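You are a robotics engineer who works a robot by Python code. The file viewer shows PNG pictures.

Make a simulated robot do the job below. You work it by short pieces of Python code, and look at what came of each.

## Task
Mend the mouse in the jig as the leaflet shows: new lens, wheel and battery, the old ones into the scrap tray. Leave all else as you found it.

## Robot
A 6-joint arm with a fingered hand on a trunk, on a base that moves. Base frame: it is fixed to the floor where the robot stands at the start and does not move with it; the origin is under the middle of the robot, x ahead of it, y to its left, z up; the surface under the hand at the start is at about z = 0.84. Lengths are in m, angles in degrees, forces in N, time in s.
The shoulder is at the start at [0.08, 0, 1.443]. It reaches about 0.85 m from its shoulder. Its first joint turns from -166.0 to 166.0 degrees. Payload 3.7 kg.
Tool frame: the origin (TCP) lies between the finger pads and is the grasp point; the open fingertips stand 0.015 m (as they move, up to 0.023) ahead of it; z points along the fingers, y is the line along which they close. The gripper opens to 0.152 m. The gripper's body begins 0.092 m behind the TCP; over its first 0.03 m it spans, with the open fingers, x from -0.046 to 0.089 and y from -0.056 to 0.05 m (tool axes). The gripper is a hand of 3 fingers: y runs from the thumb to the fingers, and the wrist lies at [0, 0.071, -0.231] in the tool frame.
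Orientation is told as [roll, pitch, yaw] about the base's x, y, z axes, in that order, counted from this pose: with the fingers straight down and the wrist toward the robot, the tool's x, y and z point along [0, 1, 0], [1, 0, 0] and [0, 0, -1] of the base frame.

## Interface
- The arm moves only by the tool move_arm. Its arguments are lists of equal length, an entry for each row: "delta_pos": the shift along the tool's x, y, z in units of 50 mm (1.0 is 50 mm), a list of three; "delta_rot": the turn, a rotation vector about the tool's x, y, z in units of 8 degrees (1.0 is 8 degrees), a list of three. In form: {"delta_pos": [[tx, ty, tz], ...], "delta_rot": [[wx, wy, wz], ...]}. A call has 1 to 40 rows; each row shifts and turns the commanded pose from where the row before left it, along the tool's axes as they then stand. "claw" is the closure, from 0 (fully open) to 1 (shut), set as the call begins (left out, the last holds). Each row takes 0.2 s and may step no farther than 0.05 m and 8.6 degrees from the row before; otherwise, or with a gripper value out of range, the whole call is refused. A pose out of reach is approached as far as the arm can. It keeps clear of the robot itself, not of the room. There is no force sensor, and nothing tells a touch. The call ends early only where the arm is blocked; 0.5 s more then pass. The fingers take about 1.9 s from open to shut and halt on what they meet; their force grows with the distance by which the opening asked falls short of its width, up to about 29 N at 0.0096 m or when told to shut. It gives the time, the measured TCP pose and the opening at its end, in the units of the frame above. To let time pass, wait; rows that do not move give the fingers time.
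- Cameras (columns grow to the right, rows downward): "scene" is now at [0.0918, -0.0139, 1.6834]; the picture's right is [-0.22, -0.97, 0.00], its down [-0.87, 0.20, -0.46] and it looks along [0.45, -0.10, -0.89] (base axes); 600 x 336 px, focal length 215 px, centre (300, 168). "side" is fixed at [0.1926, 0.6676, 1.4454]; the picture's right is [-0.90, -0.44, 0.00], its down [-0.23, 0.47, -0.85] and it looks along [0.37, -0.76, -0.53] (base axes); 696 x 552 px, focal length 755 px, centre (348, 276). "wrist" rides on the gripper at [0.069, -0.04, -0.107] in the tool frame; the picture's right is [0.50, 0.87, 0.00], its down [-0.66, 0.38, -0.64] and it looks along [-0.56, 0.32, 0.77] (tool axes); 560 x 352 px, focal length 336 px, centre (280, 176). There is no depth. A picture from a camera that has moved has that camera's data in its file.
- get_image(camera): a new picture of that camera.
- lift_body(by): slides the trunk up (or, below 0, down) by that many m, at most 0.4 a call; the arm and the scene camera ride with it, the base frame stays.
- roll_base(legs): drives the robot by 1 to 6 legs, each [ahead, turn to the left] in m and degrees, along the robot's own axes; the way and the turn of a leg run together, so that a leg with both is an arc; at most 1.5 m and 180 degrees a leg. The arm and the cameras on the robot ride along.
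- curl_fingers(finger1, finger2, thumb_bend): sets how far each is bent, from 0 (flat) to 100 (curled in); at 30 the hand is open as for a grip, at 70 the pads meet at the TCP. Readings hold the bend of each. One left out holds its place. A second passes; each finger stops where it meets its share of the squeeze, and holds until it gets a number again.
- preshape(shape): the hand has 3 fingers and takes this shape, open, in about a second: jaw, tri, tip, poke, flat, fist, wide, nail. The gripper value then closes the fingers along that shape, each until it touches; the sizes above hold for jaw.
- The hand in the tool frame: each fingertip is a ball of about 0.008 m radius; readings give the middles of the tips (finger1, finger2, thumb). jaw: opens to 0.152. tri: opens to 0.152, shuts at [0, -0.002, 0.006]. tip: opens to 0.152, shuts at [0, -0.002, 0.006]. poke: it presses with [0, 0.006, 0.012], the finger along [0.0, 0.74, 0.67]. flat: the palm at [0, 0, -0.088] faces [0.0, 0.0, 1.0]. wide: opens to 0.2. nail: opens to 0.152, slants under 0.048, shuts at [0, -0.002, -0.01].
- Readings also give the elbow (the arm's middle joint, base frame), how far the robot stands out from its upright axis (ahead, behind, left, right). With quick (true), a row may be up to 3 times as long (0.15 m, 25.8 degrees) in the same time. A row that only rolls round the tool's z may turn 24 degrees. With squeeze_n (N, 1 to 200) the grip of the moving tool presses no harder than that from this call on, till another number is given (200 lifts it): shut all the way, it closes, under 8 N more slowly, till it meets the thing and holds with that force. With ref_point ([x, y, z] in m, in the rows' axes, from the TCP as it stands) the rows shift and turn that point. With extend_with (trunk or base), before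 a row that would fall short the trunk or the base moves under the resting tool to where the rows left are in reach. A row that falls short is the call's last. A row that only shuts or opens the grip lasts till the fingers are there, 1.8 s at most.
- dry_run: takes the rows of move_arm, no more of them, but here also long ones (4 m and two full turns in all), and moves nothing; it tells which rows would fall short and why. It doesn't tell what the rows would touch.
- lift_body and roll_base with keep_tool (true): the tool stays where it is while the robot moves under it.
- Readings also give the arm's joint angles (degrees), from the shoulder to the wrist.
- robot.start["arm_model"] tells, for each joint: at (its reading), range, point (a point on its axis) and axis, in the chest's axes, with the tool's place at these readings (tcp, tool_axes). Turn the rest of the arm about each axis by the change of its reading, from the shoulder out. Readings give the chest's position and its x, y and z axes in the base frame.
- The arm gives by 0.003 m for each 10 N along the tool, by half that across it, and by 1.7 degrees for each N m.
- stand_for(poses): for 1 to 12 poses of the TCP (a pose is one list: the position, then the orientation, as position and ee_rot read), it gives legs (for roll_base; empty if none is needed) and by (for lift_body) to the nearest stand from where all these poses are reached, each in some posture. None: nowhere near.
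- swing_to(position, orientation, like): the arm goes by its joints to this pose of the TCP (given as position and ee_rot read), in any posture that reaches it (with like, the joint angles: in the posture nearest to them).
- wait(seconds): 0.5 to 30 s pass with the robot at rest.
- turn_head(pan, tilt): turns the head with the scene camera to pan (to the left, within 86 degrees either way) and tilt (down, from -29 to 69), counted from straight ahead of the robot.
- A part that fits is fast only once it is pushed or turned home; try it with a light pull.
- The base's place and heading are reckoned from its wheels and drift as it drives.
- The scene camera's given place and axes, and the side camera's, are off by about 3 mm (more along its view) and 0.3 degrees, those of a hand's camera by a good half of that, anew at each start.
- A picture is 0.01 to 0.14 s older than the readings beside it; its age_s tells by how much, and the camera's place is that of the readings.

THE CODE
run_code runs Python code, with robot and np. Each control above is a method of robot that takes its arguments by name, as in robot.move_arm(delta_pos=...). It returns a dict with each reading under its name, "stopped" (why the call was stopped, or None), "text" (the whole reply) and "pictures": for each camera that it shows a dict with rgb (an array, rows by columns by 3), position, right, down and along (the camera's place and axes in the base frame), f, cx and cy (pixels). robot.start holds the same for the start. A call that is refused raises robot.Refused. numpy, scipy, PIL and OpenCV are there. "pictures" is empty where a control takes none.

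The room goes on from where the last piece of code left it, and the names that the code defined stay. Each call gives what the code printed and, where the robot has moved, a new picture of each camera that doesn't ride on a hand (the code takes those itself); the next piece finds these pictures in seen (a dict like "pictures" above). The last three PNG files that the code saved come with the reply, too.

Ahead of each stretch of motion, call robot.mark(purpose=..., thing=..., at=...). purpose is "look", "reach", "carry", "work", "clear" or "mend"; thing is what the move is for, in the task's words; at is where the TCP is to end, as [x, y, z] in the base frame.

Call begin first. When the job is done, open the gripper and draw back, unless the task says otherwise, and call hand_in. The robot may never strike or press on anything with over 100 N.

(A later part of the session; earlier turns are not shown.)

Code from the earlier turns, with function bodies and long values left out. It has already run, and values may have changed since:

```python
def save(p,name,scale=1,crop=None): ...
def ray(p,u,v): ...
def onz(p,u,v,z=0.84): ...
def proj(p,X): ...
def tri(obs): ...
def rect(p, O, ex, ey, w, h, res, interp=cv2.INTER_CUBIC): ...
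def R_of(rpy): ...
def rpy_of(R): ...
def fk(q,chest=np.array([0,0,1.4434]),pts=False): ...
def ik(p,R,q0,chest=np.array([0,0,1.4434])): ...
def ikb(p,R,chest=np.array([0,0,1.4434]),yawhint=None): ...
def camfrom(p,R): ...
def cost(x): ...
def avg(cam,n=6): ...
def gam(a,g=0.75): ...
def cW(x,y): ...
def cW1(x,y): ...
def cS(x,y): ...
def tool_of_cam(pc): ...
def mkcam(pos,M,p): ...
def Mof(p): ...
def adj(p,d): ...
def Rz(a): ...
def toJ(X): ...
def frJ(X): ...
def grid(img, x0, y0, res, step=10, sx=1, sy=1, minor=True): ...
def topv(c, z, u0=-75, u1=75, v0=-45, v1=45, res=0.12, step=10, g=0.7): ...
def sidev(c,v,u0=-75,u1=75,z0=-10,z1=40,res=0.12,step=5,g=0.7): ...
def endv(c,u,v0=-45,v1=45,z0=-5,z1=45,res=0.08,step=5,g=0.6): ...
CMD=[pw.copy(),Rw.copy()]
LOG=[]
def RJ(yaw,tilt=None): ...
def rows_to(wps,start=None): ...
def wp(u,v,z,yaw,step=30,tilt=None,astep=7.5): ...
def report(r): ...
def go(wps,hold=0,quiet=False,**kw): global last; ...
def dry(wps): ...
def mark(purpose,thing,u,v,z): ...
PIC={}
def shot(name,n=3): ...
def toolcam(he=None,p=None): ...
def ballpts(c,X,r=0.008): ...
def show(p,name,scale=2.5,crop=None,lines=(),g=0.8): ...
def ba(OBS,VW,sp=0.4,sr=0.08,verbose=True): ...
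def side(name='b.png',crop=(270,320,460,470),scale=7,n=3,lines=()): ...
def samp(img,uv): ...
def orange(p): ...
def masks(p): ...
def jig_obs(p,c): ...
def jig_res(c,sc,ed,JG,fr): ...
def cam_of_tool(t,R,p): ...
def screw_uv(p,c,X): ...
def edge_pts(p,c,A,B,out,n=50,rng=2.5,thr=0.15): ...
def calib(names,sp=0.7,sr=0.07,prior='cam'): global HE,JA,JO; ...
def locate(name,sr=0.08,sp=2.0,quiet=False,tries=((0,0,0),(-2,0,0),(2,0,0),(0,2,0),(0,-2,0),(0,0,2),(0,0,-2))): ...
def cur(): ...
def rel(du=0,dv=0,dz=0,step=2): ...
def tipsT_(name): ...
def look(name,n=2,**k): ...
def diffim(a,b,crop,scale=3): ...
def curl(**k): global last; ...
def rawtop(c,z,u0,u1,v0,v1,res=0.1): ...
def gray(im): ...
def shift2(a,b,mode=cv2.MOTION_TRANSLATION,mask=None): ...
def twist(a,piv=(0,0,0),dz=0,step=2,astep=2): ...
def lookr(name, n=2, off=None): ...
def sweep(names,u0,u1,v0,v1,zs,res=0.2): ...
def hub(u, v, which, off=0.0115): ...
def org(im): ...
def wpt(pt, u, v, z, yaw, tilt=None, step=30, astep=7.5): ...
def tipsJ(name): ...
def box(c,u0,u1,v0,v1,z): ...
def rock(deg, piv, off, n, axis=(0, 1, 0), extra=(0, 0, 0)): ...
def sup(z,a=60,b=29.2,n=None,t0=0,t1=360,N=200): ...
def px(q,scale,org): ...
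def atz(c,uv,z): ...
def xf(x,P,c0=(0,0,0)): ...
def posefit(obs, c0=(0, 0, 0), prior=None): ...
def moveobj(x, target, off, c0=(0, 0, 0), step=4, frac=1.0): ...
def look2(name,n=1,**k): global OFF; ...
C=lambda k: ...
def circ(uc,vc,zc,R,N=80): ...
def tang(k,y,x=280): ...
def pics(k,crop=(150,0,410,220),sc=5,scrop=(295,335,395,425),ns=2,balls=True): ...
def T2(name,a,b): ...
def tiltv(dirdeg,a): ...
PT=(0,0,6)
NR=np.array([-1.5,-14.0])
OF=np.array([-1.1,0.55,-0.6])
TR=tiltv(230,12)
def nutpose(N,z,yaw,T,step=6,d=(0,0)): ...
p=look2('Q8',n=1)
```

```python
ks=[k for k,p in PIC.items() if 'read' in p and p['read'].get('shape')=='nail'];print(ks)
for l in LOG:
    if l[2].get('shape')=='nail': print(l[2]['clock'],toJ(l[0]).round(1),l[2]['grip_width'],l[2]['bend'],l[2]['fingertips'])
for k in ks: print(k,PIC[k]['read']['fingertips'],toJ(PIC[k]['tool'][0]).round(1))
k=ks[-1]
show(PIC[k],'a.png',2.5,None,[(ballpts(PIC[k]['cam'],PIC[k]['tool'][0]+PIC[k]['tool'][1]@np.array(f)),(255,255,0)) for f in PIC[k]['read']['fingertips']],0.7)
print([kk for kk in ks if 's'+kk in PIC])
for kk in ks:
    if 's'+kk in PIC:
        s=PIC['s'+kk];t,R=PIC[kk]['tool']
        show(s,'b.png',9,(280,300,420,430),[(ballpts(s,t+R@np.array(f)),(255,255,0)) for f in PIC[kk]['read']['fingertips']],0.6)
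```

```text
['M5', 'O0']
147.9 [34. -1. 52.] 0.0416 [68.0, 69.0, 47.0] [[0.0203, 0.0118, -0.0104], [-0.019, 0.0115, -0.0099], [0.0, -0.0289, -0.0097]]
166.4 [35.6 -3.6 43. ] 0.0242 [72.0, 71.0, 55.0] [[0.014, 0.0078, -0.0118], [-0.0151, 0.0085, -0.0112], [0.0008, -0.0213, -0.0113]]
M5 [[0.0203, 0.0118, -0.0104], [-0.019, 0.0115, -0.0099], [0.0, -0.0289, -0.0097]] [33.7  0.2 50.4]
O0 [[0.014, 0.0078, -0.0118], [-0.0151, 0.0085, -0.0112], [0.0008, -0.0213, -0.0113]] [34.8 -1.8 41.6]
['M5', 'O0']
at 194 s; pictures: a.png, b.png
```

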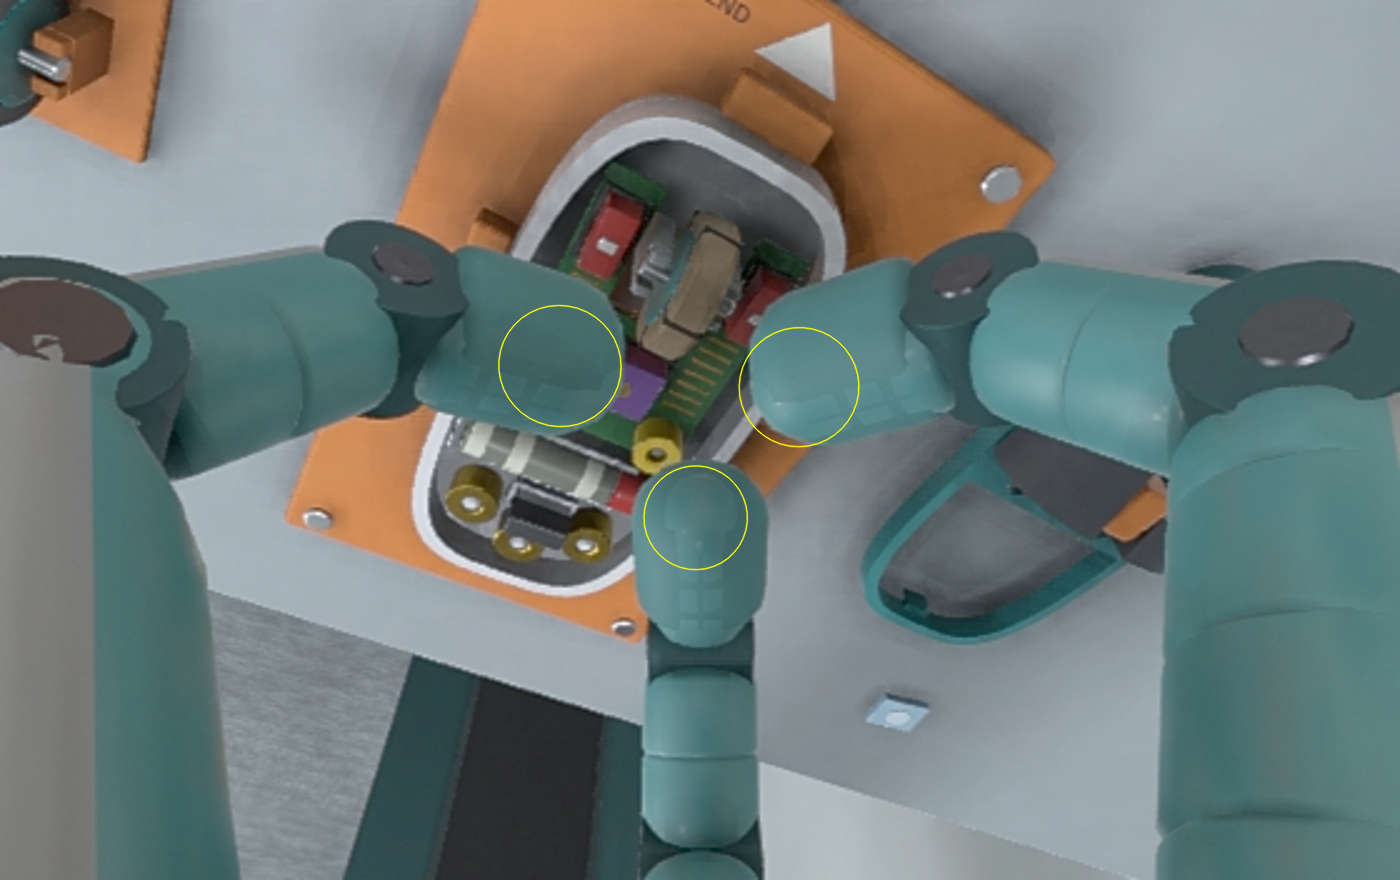

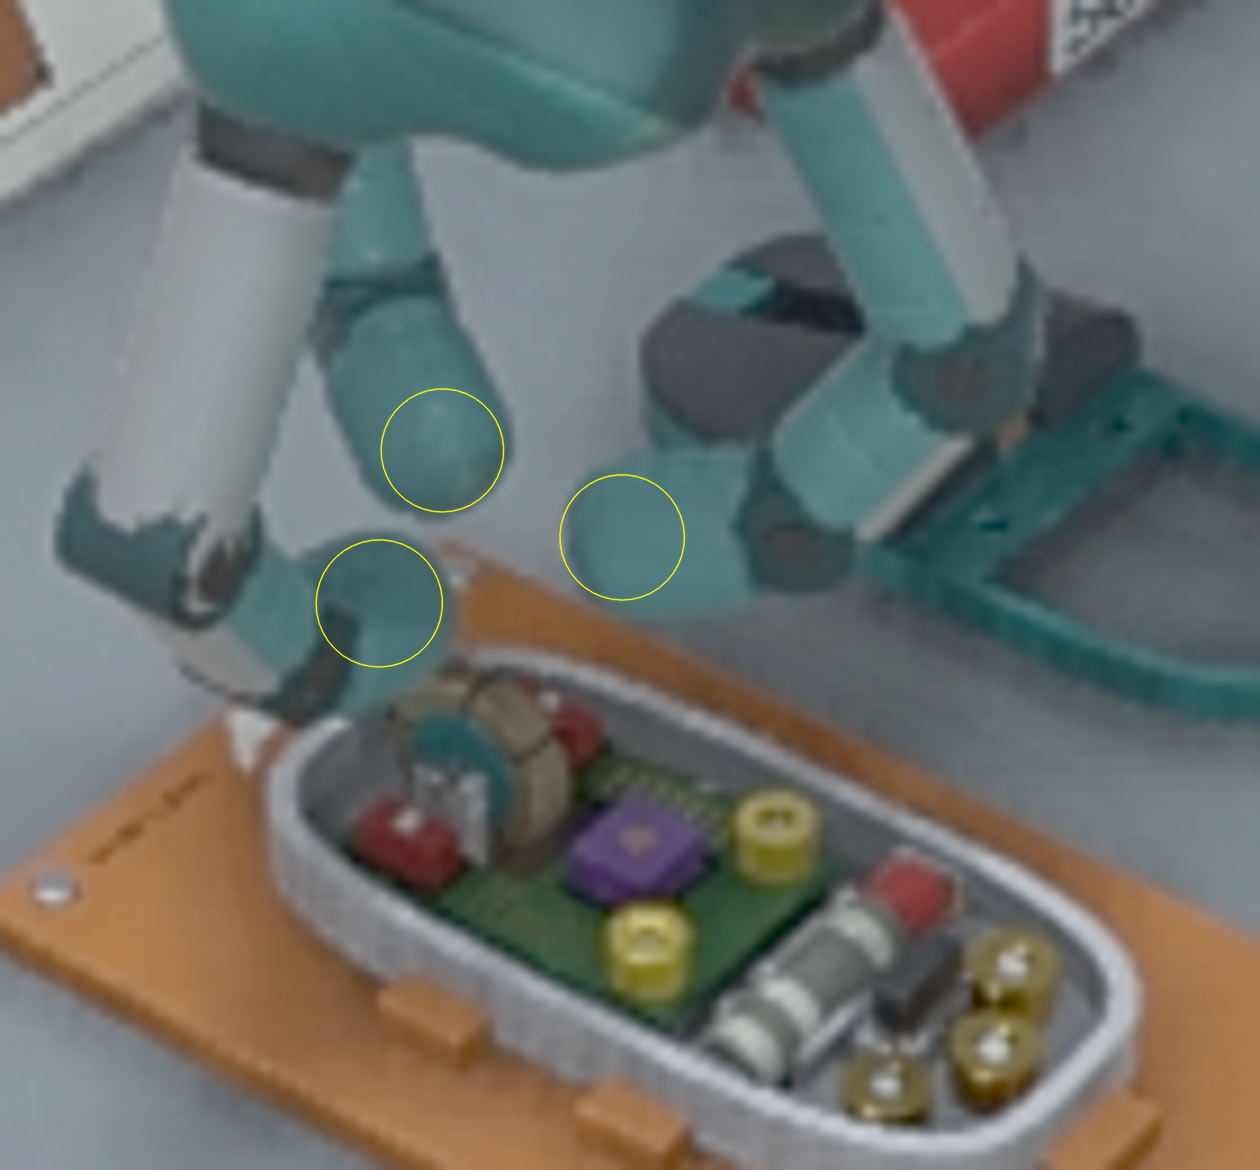

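```python
def joint_rz(k,uv,fdir,offs):
    p=PIC[k];c=p['cam'];t,R=p['tool']
    o,d=ray(c,*uv);o=R.T@(o-t)*1e3;d=R.T@d
    e=np.array([np.cos(np.radians(fdir)),np.sin(np.radians(fdir)),0]);n=np.cross([0,0,1],e)
    if n@o<0:n=-n
    s=(offs-n@o)/(n@d);X=o+s*d
    return round(X@e,1),round(X[2],1)
for offs in (8.5,10):
  print('offs',offs)
  for k,items in (('O0',[('th d',px((402,265),2.5,(0,0)),-90),('f1 d',px((963,275),2.5,(0,0)),30),('th m',px((50,325),2.5,(0,0)),-90),('f1 m',px((1295,330),2.5,(0,0)),30)]),
                ('Q0',[('th d',px((325,620),5,(150,0)),-90),('f1 d',px((1035,542),5,(150,0)),30)]),
                ('Q6',[('th d',px((392,652),5,(150,0)),-90),('f1 d',px((960,587),5,(150,0)),30)]),
                ('Q8',[('th d',px((377,645),5,(150,0)),-90),('f1 d',px((983,570),5,(150,0)),30)]),
                ('Q4',[('th d',px((443,675),5,(150,0)),-90),('f1 d',px((921,602),5,(150,0)),30)]),
                ('P1',[('th d',px((463,273),2.4,(0,0)),-90),('f1 d',px((913,236),2.4,(0,0)),30),('th m',px((175,326),2.4,(0,0)),-90),('f1 m',px((1137,337),2.4,(0,0)),30)])):
    f=np.array(PIC[k]['read']['fingertips'])*1e3
    print(k,[(n,joint_rz(k,uv,fd,offs)) for n,uv,fd in items],'tips',[(round(np.hypot(*q[:2]),1),q[2]) for q in f[[2,0]]])
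```

```text
offs 8.5
O0 [('th d', (np.float64(43.7), np.float64(-16.6))), ('f1 d', (np.float64(40.6), np.float64(-16.1))), ('th m', (np.float64(64.5), np.float64(-45.5))), ('f1 m', (np.float64(61.9), np.float64(-44.3)))] tips [(np.float64(21.3), np.float64(-11.299999999999999)), (np.float64(16.0), np.float64(-11.799999999999999))]
Q0 [('th d', (np.float64(27.6), np.float64(-13.1))), ('f1 d', (np.float64(33.4), np.float64(-8.6)))] tips [(np.float64(15.9), np.float64(5.6)), (np.float64(15.0), np.float64(5.6))]
Q6 [('th d', (np.float64(23.0), np.float64(-13.2))), ('f1 d', (np.float64(28.1), np.float64(-9.6)))] tips [(np.float64(10.5), np.float64(5.2)), (np.float64(8.6), np.float64(4.8999999999999995))]
Q8 [('th d', (np.float64(24.1), np.float64(-13.2))), ('f1 d', (np.float64(29.8), np.float64(-9.0)))] tips [(np.float64(12.7), np.float64(6.8)), (np.float64(11.6), np.float64(5.8999999999999995))]
Q4 [('th d', (np.float64(19.5), np.float64(-13.1))), ('f1 d', (np.float64(25.5), np.float64(-9.2)))] tips [(np.float64(6.7), np.float64(5.8)), (np.float64(7.6), np.float64(6.0))]
P1 [('th d', (np.float64(34.8), np.float64(-13.1))), ('f1 d', (np.float64(40.9), np.float64(-9.2))), ('th m', (np.float64(56.3), np.float64(-41.4))), ('f1 m', (np.float64(54.3), np.float64(-41.7)))] tips [(np.float64(24.1), np.float64(6.1000000000000005)), (np.float64(23.0), np.float64(5.7))]
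offs 10
O0 [('th d', (np.float64(43.6), np.float64(-18.8))), ('f1 d', (np.float64(40.6), np.float64(-18.4))), ('th m', (np.float64(63.8), np.float64(-47.0))), ('f1 m', (np.float64(61.3), np.float64(-45.8)))] tips [(np.float64(21.3), np.float64(-11.299999999999999)), (np.float64(16.0), np.float64(-11.799999999999999))]
Q0 [('th d', (np.float64(27.8), np.float64(-15.5))), ('f1 d', (np.float64(33.5), np.float64(-11.1)))] tips [(np.float64(15.9), np.float64(5.6)), (np.float64(15.0), np.float64(5.6))]
Q6 [('th d', (np.float64(23.4), np.float64(-15.6))), ('f1 d', (np.float64(28.4), np.float64(-12.1)))] tips [(np.float64(10.5), np.float64(5.2)), (np.float64(8.6), np.float64(4.8999999999999995))]
Q8 [('th d', (np.float64(24.4), np.float64(-15.5))), ('f1 d', (np.float64(30.0), np.float64(-11.4)))] tips [(np.float64(12.7), np.float64(6.8)), (np.float64(11.6), np.float64(5.8999999999999995))]
Q4 [('th d', (np.float64(20.0), np.float64(-15.5))), ('f1 d', (np.float64(25.8), np.float64(-11.7)))] tips [(np.float64(6.7), np.float64(5.8)), (np.float64(7.6), np.float64(6.0))]
P1 [('th d', (np.float64(34.8), np.float64(-15.5))), ('f1 d', (np.float64(40.8), np.float64(-11.6))), ('th m', (np.float64(55.9), np.float64(-43.0))), ('f1 m', (np.float64(53.9), np.float64(-43.3)))] tips [(np.float64(24.1), np.float64(6.1000000000000005)), (np.float64(23.0), np.float64(5.7))]
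at 194 s; pictures: none, as the robot has not moved
```

```python
mark('mend','right nut',0,-16,11)
PN=(0,-2.5,0)
def npose(N,z,yaw,T=None,step=6,d=(0,0)): return wpt(PN,N[0]-OF[0]+d[0],N[1]-OF[1]+d[1],z-OF[2],yaw,T,step=step,astep=7)
r=go([rel(0,0,8,8),npose(NR,48,-70,None,14)],quiet=True)
r=robot.preshape(shape='nail');LOG.append((CMD[0].copy(),CMD[1].copy(),{a:v for a,v in r.items() if a!='pictures'}))
r=go([npose(NR,47,-70,None,0.25),npose(NR,20,-70,None,7)],claw=0.875,squeeze_n=5)
p=look2('R0',n=2)
pics('R0',crop=(130,20,430,260),sc=4.4,scrop=(300,335,410,435))
```

```text
t 200.6 stop None | cmdJ [  0.5 -16.9  20.6] measJ [ -0.2 -17.2  20.2] rot err [-0.3  0.1 -0.1] 
  grip 0.0181 nail bend [71.0, 71.0, 57.0] tip r [17.9 17.1 17.8] tip z [ -9.4 -10.2  -9. ] 
  q [3.6, 18.8, 0.0, 85.0, 41.3, -108.3, 90.1] chest [-0.0008, 0.0013, 1.3839]
R0 cmd [  0.5 -16.9  20.6] true [ -1.05 -16.71  20.12] true-cmd [-1.5   0.19 -0.48] rot [-0.03  0.   -0.06] n 2 77 rms 0.37
[[16.5, -20.0, 29.5], [-12.1, -29.7, 30.3], [-7.6, -0.1, 29.1]]
[[16.5, -20.0, 29.5], [-12.1, -29.7, 30.3], [-7.6, -0.1, 29.1]]
at 201 s; pictures: scene, side, a.png, b.png
```

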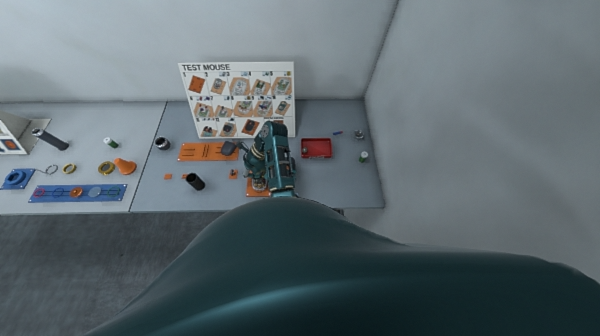

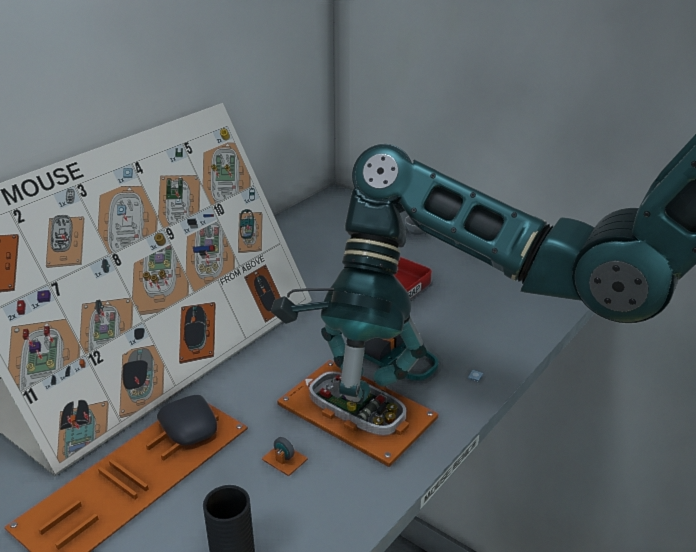

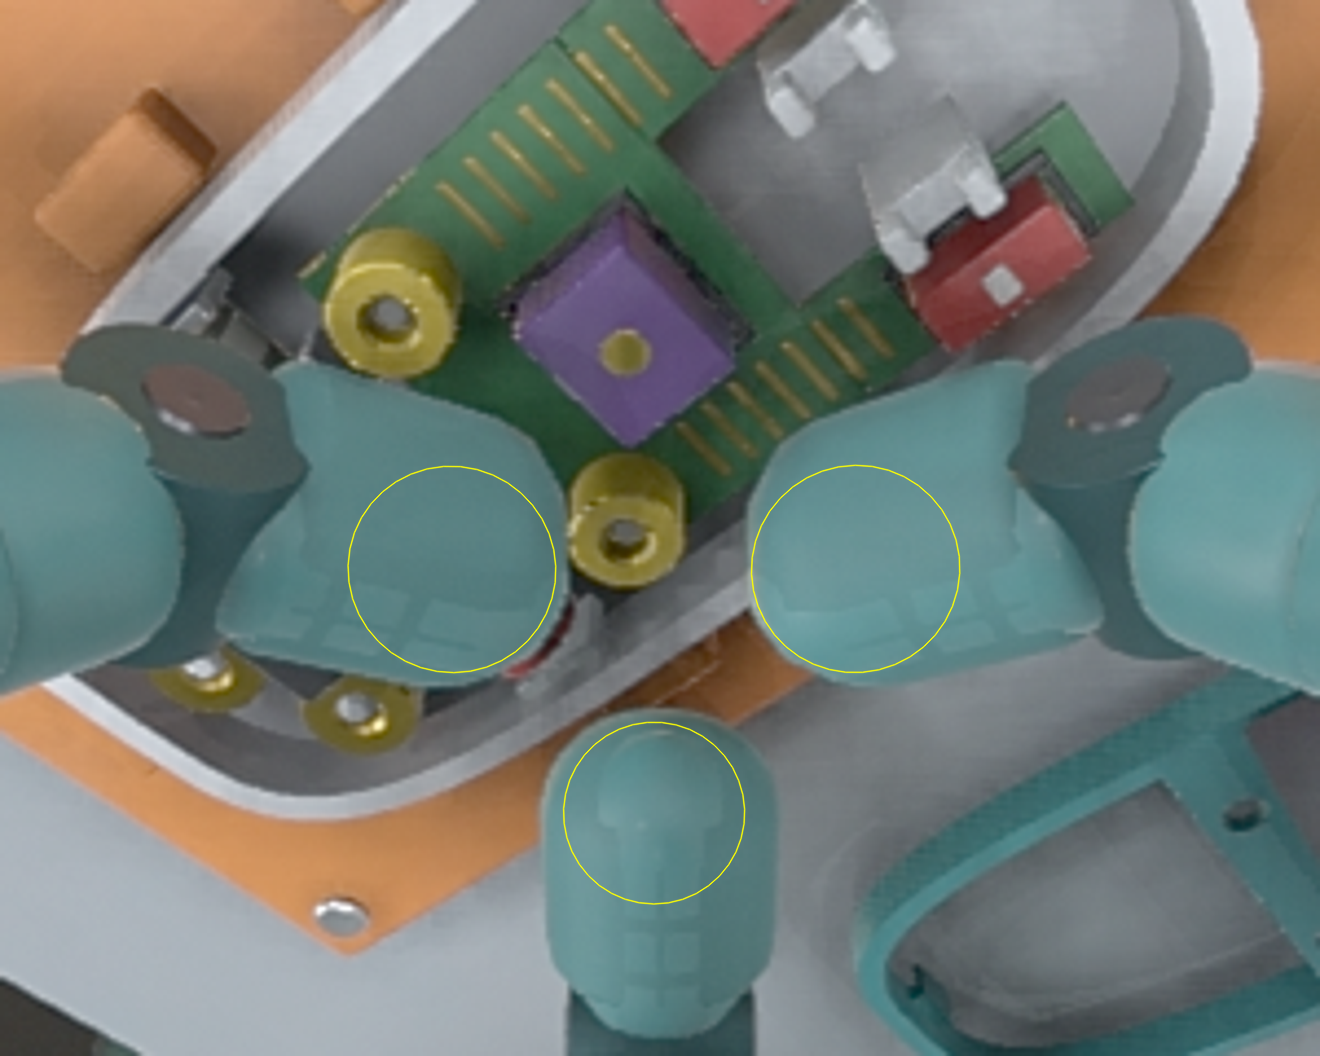

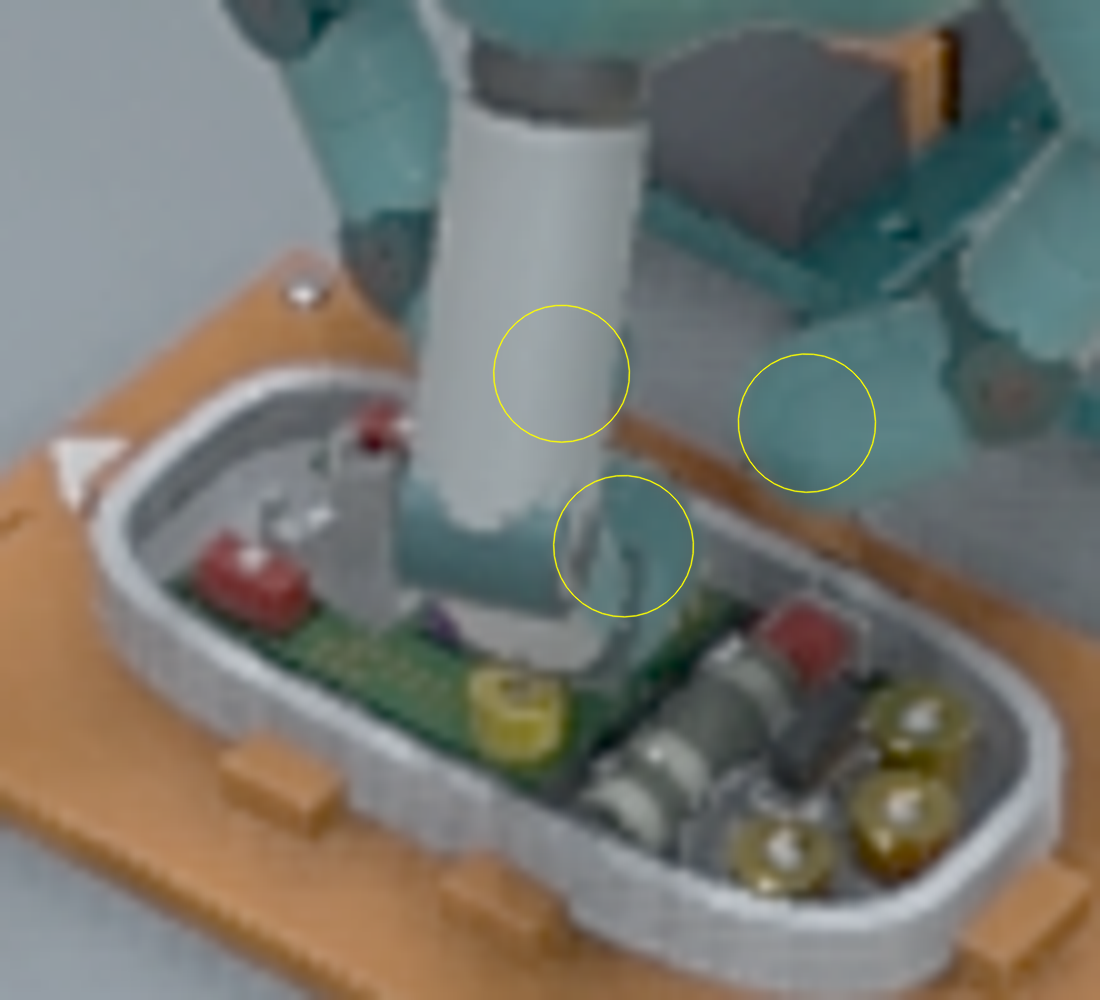

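```python
c=C('R0');NR=atz(c,px((626,540),4.4,(130,20)),14.3)[:2];NL=atz(c,px((386,320),4.4,(130,20)),14.3)[:2];print(NR,NL)
PN=(0,0,0);OF=np.array([-1.4,0.35,-0.5])
r=go([npose(NR,16,-70,None,5),npose(NR,12,-70,None,2)],hold=1)
p=look2('R1',n=1)
r=go([npose(NR,10,-70,None,2)],hold=1)
p=look2('R2',n=2)
pics('R2',crop=(130,20,430,260),sc=4.4,scrop=(300,335,410,435))
```

```text
[ -2.3091 -14.2847] [-3.0485 14.0183]
t 201.8 stop None | cmdJ [ -0.9 -14.6  12.5] measJ [ -0.7 -14.1  12.3] rot err [-0.2  0.  -0.1] 
  grip 0.0181 nail bend [71.0, 71.0, 57.0] tip r [17.9 17.1 17.8] tip z [ -9.4 -10.2  -9. ] 
  q [3.3, 18.4, 0.0, 83.7, 40.9, -106.7, 89.1] chest [-0.0009, 0.0013, 1.3839]
R1 cmd [ -0.9 -14.6  12.5] true [ -2.48 -14.12  11.17] true-cmd [-1.57  0.52 -1.33] rot [-0.05 -0.01 -0.09] n 2 81 rms 0.24
[[15.1, -17.4, 20.6], [-13.5, -27.1, 21.4], [-9.0, 2.5, 20.2]]
[[15.1, -17.4, 20.6], [-13.5, -27.1, 21.4], [-9.0, 2.5, 20.2]]
t 202.3 stop None | cmdJ [ -0.9 -14.6  10.5] measJ [ -2.  -13.8   9.8] rot err [-0.2  0.  -0.1] 
  grip 0.0181 nail bend [71.0, 71.0, 57.0] tip r [17.9 17.1 17.8] tip z [ -9.4 -10.2  -9. ] 
  q [3.3, 18.4, 0.0, 83.4, 40.9, -106.5, 89.0] chest [-0.0009, 0.0013, 1.3839]
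R2 cmd [ -0.9 -14.6  10.5] true [ -2.39 -14.11  10.03] true-cmd [-1.49  0.53 -0.47] rot [-0.05 -0.02 -0.11] n 2 82 rms 0.37
[[15.2, -17.4, 19.4], [-13.4, -27.1, 20.2], [-8.9, 2.5, 19.0]]
[[15.2, -17.4, 19.4], [-13.4, -27.1, 20.2], [-8.9, 2.5, 19.0]]
at 202 s; pictures: scene, side, a.png, b.png
```

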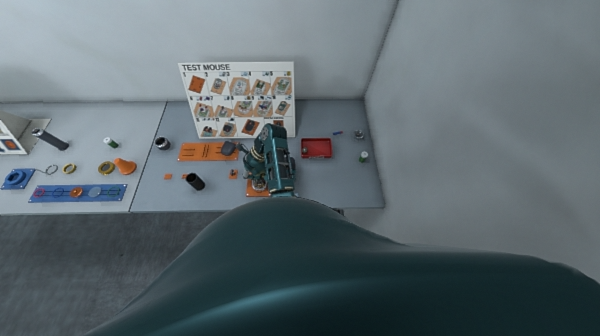

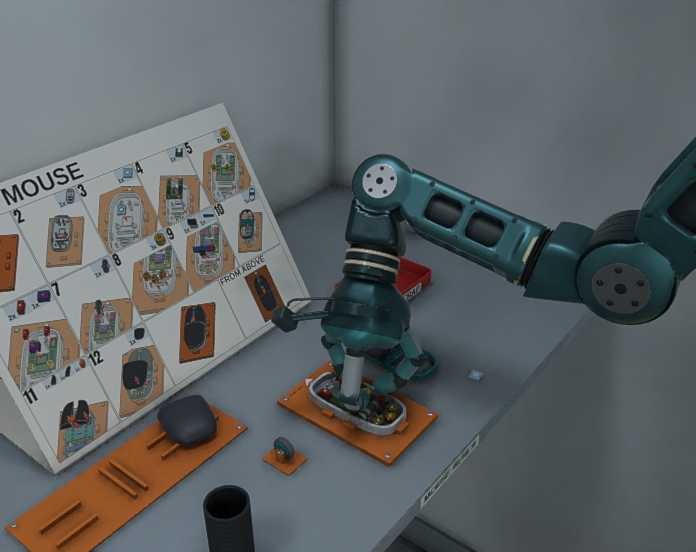

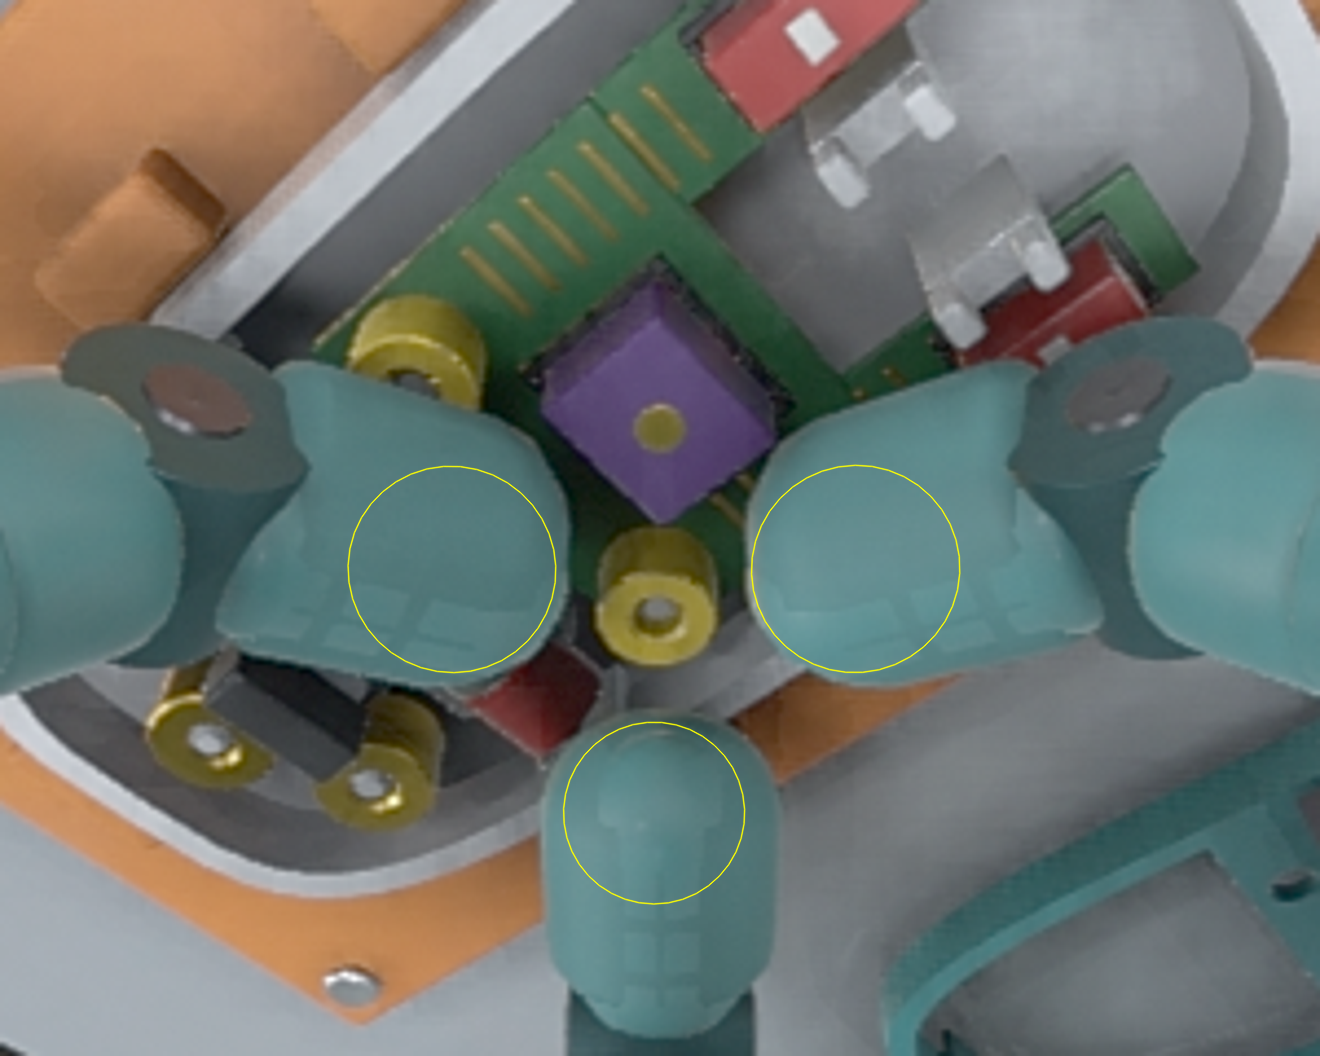

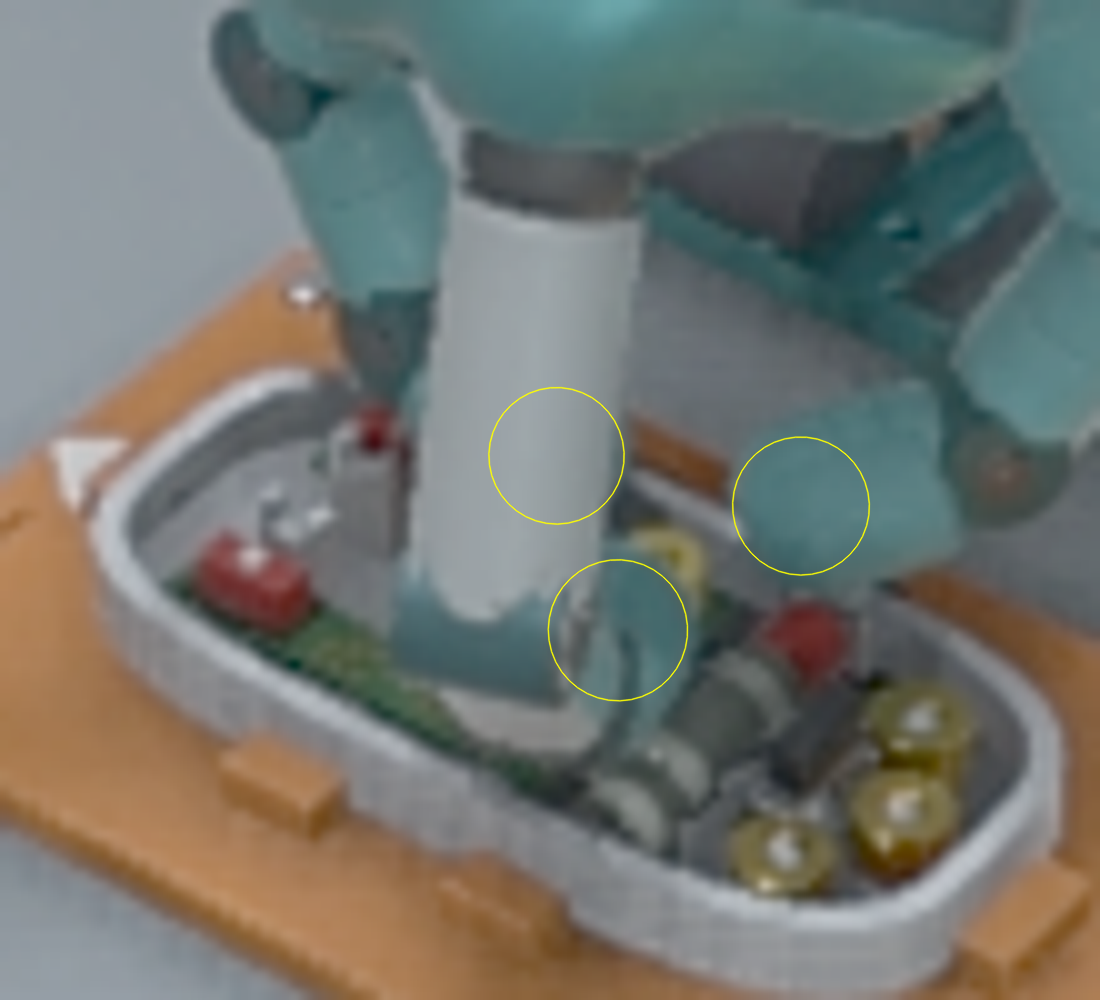

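```python
r=go([npose(NR,8.5,-70,None,2)],hold=1)
p=look2('R3',n=1)
r=go([],hold=2,claw=1,squeeze_n=5)
p=look2('R4',n=1)
pics('R4',crop=(130,20,430,260),sc=4.4,scrop=(300,335,410,435))
```

```text
t 202.9 stop None | cmdJ [ -0.9 -14.6   9. ] measJ [ -0.5 -14.3  10.3] rot err [-0.1 -0.  -0.1] 
  grip 0.0181 nail bend [71.0, 71.0, 57.0] tip r [17.9 17.1 17.8] tip z [ -9.4 -10.2  -9. ] 
  q [3.3, 18.4, 0.0, 83.2, 40.9, -106.2, 88.8] chest [-0.0012, 0.0013, 1.3839]
R3 cmd [ -0.9 -14.6   9. ] true [ -2.49 -14.05   8.91] true-cmd [-1.58  0.59 -0.09] rot [-0.04 -0.03 -0.1 ] n 2 84 rms 0.44
[[15.1, -17.4, 18.3], [-13.5, -27.1, 19.1], [-9.0, 2.5, 17.9]]
[[15.1, -17.4, 18.3], [-13.5, -27.1, 19.1], [-9.0, 2.5, 17.9]]
t 204.3 stop None | cmdJ [ -0.9 -14.6   9. ] measJ [ -0.4 -14.6  10. ] rot err [-0.1  0.1 -0.1] 
  grip 0.0047 nail bend [74.0, 74.0, 61.0] tip r [10.5 12.  11.1] tip z [-10.5  -9.9 -10. ] 
  q [3.3, 18.4, 0.0, 83.2, 40.8, -106.2, 88.8] chest [-0.0011, 0.0011, 1.3839]
R4 cmd [ -0.9 -14.6   9. ] true [ -2.38 -14.43   8.73] true-cmd [-1.47  0.21 -0.27] rot [-0.05 -0.04 -0.11] n 2 80 rms 0.41
[[8.1, -15.4, 19.2], [-10.3, -23.4, 18.6], [-6.4, -4.1, 18.7]]
[[8.1, -15.4, 19.2], [-10.3, -23.4, 18.6], [-6.4, -4.1, 18.7]]
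at 204 s; pictures: scene, side, a.png, b.png
```

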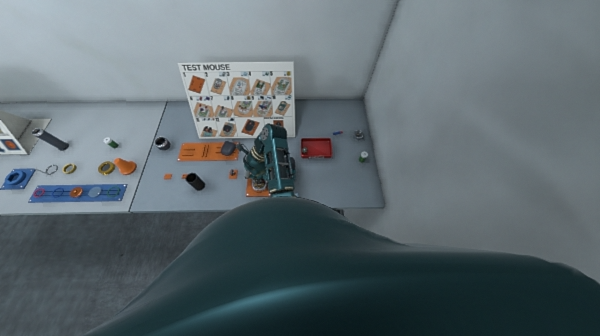

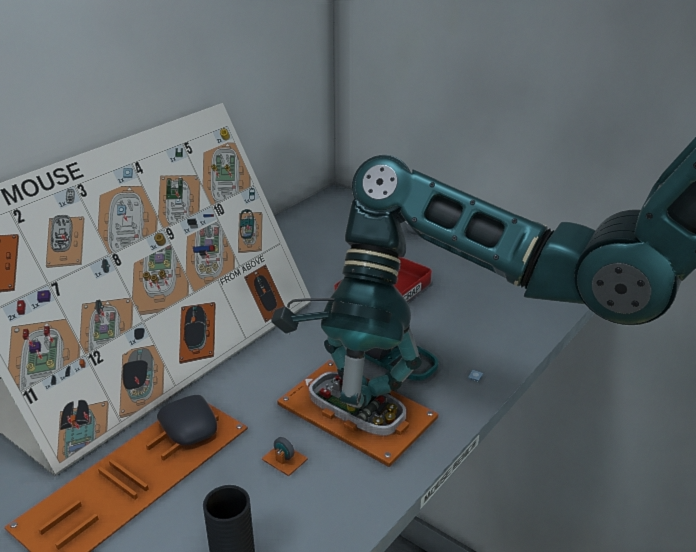

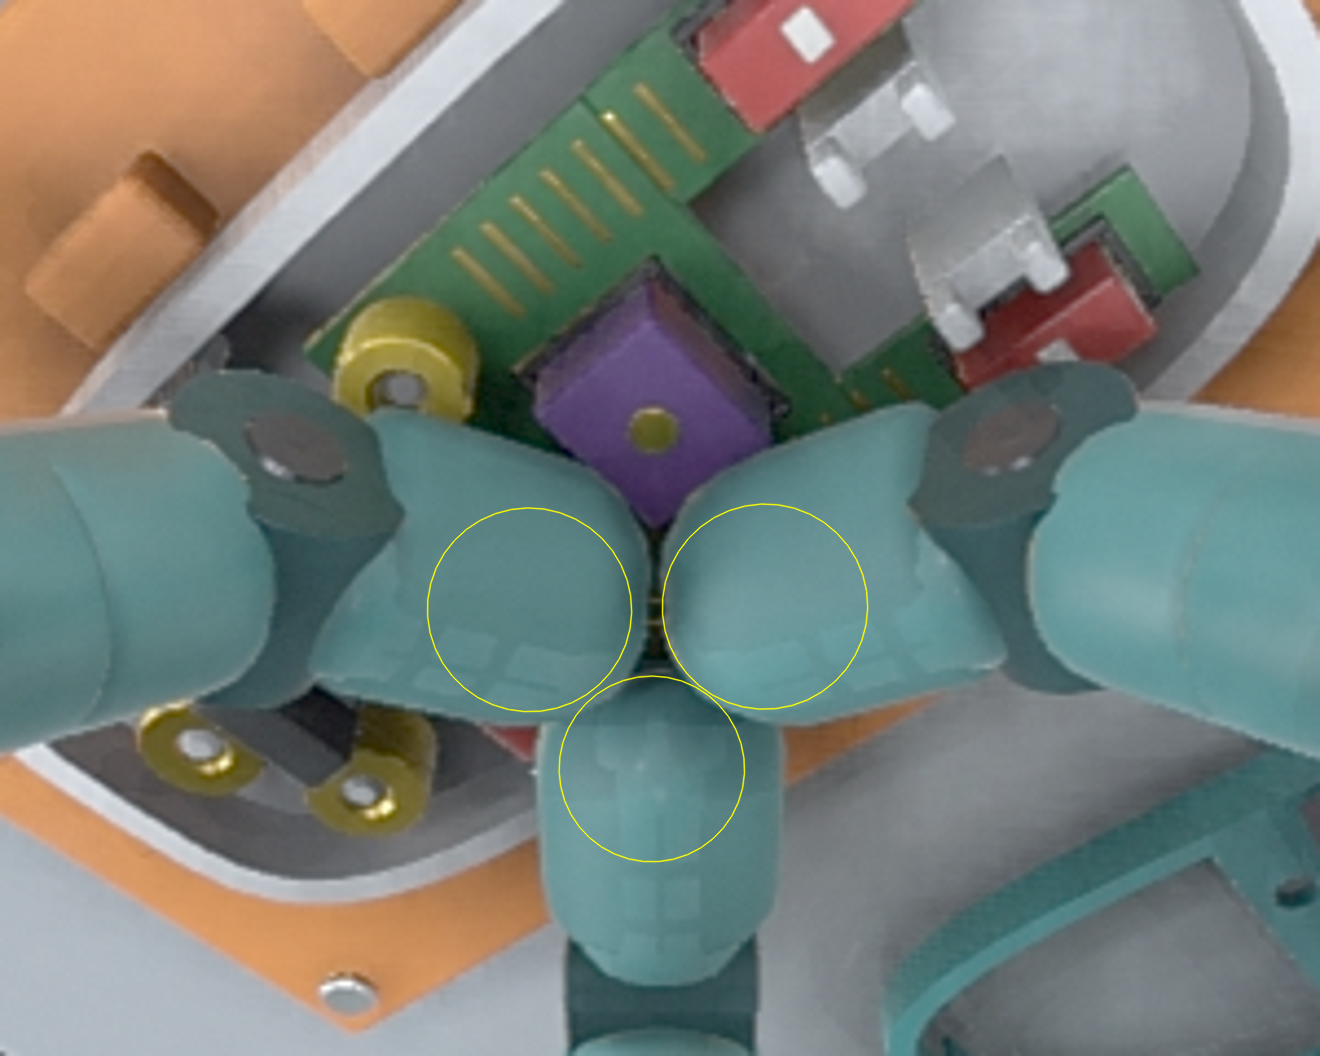

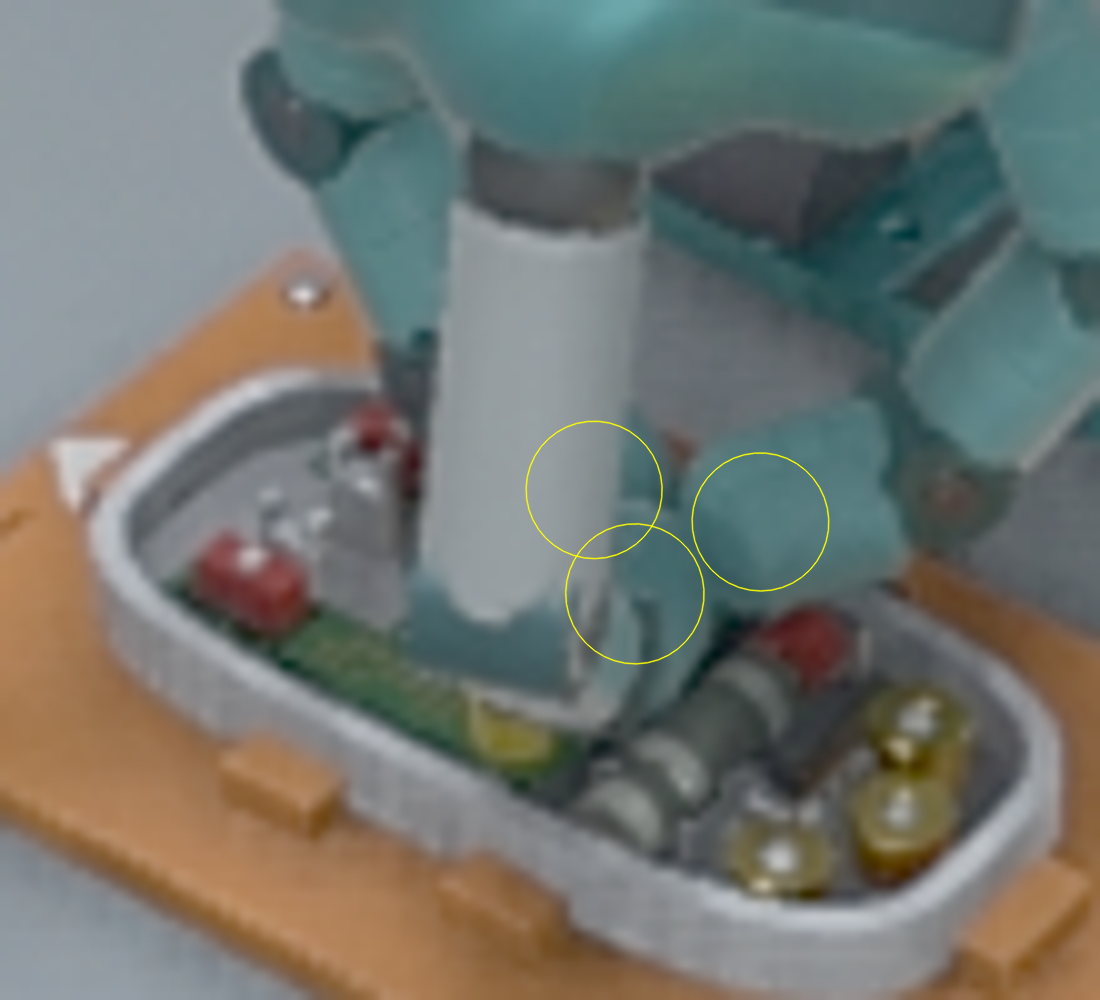

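```python
mark('work','right nut',-0.9,-14.6,13)
r=go([rel(0,0,3.5,3.5)])
p=look2('R5',n=1)
pics('R5',crop=(130,20,430,260),sc=4.4,scrop=(300,335,410,435))
```

```text
t 204.8 stop None | cmdJ [ -0.9 -14.6  12.5] measJ [ -1.4 -14.5  12.4] rot err [-0.2 -0.1 -0.1] 
  grip 0.0043 nail bend [74.0, 74.0, 61.0] tip r [10.5  9.8 11.1] tip z [-10.5 -10.4 -10. ] 
  q [3.3, 18.4, 0.0, 83.8, 41.0, -106.7, 89.1] chest [-0.0007, 0.0015, 1.3839]
R5 cmd [ -0.9 -14.6  12.5] true [ -2.36 -14.26  11.5 ] true-cmd [-1.45  0.37 -1.  ] rot [-0.04 -0.03 -0.09] n 2 76 rms 0.19
[[8.1, -15.2, 22.0], [-9.0, -21.5, 21.9], [-6.4, -3.9, 21.5]]
[[8.1, -15.2, 22.0], [-9.0, -21.5, 21.9], [-6.4, -3.9, 21.5]]
at 205 s; pictures: scene, side, a.png, b.png
```

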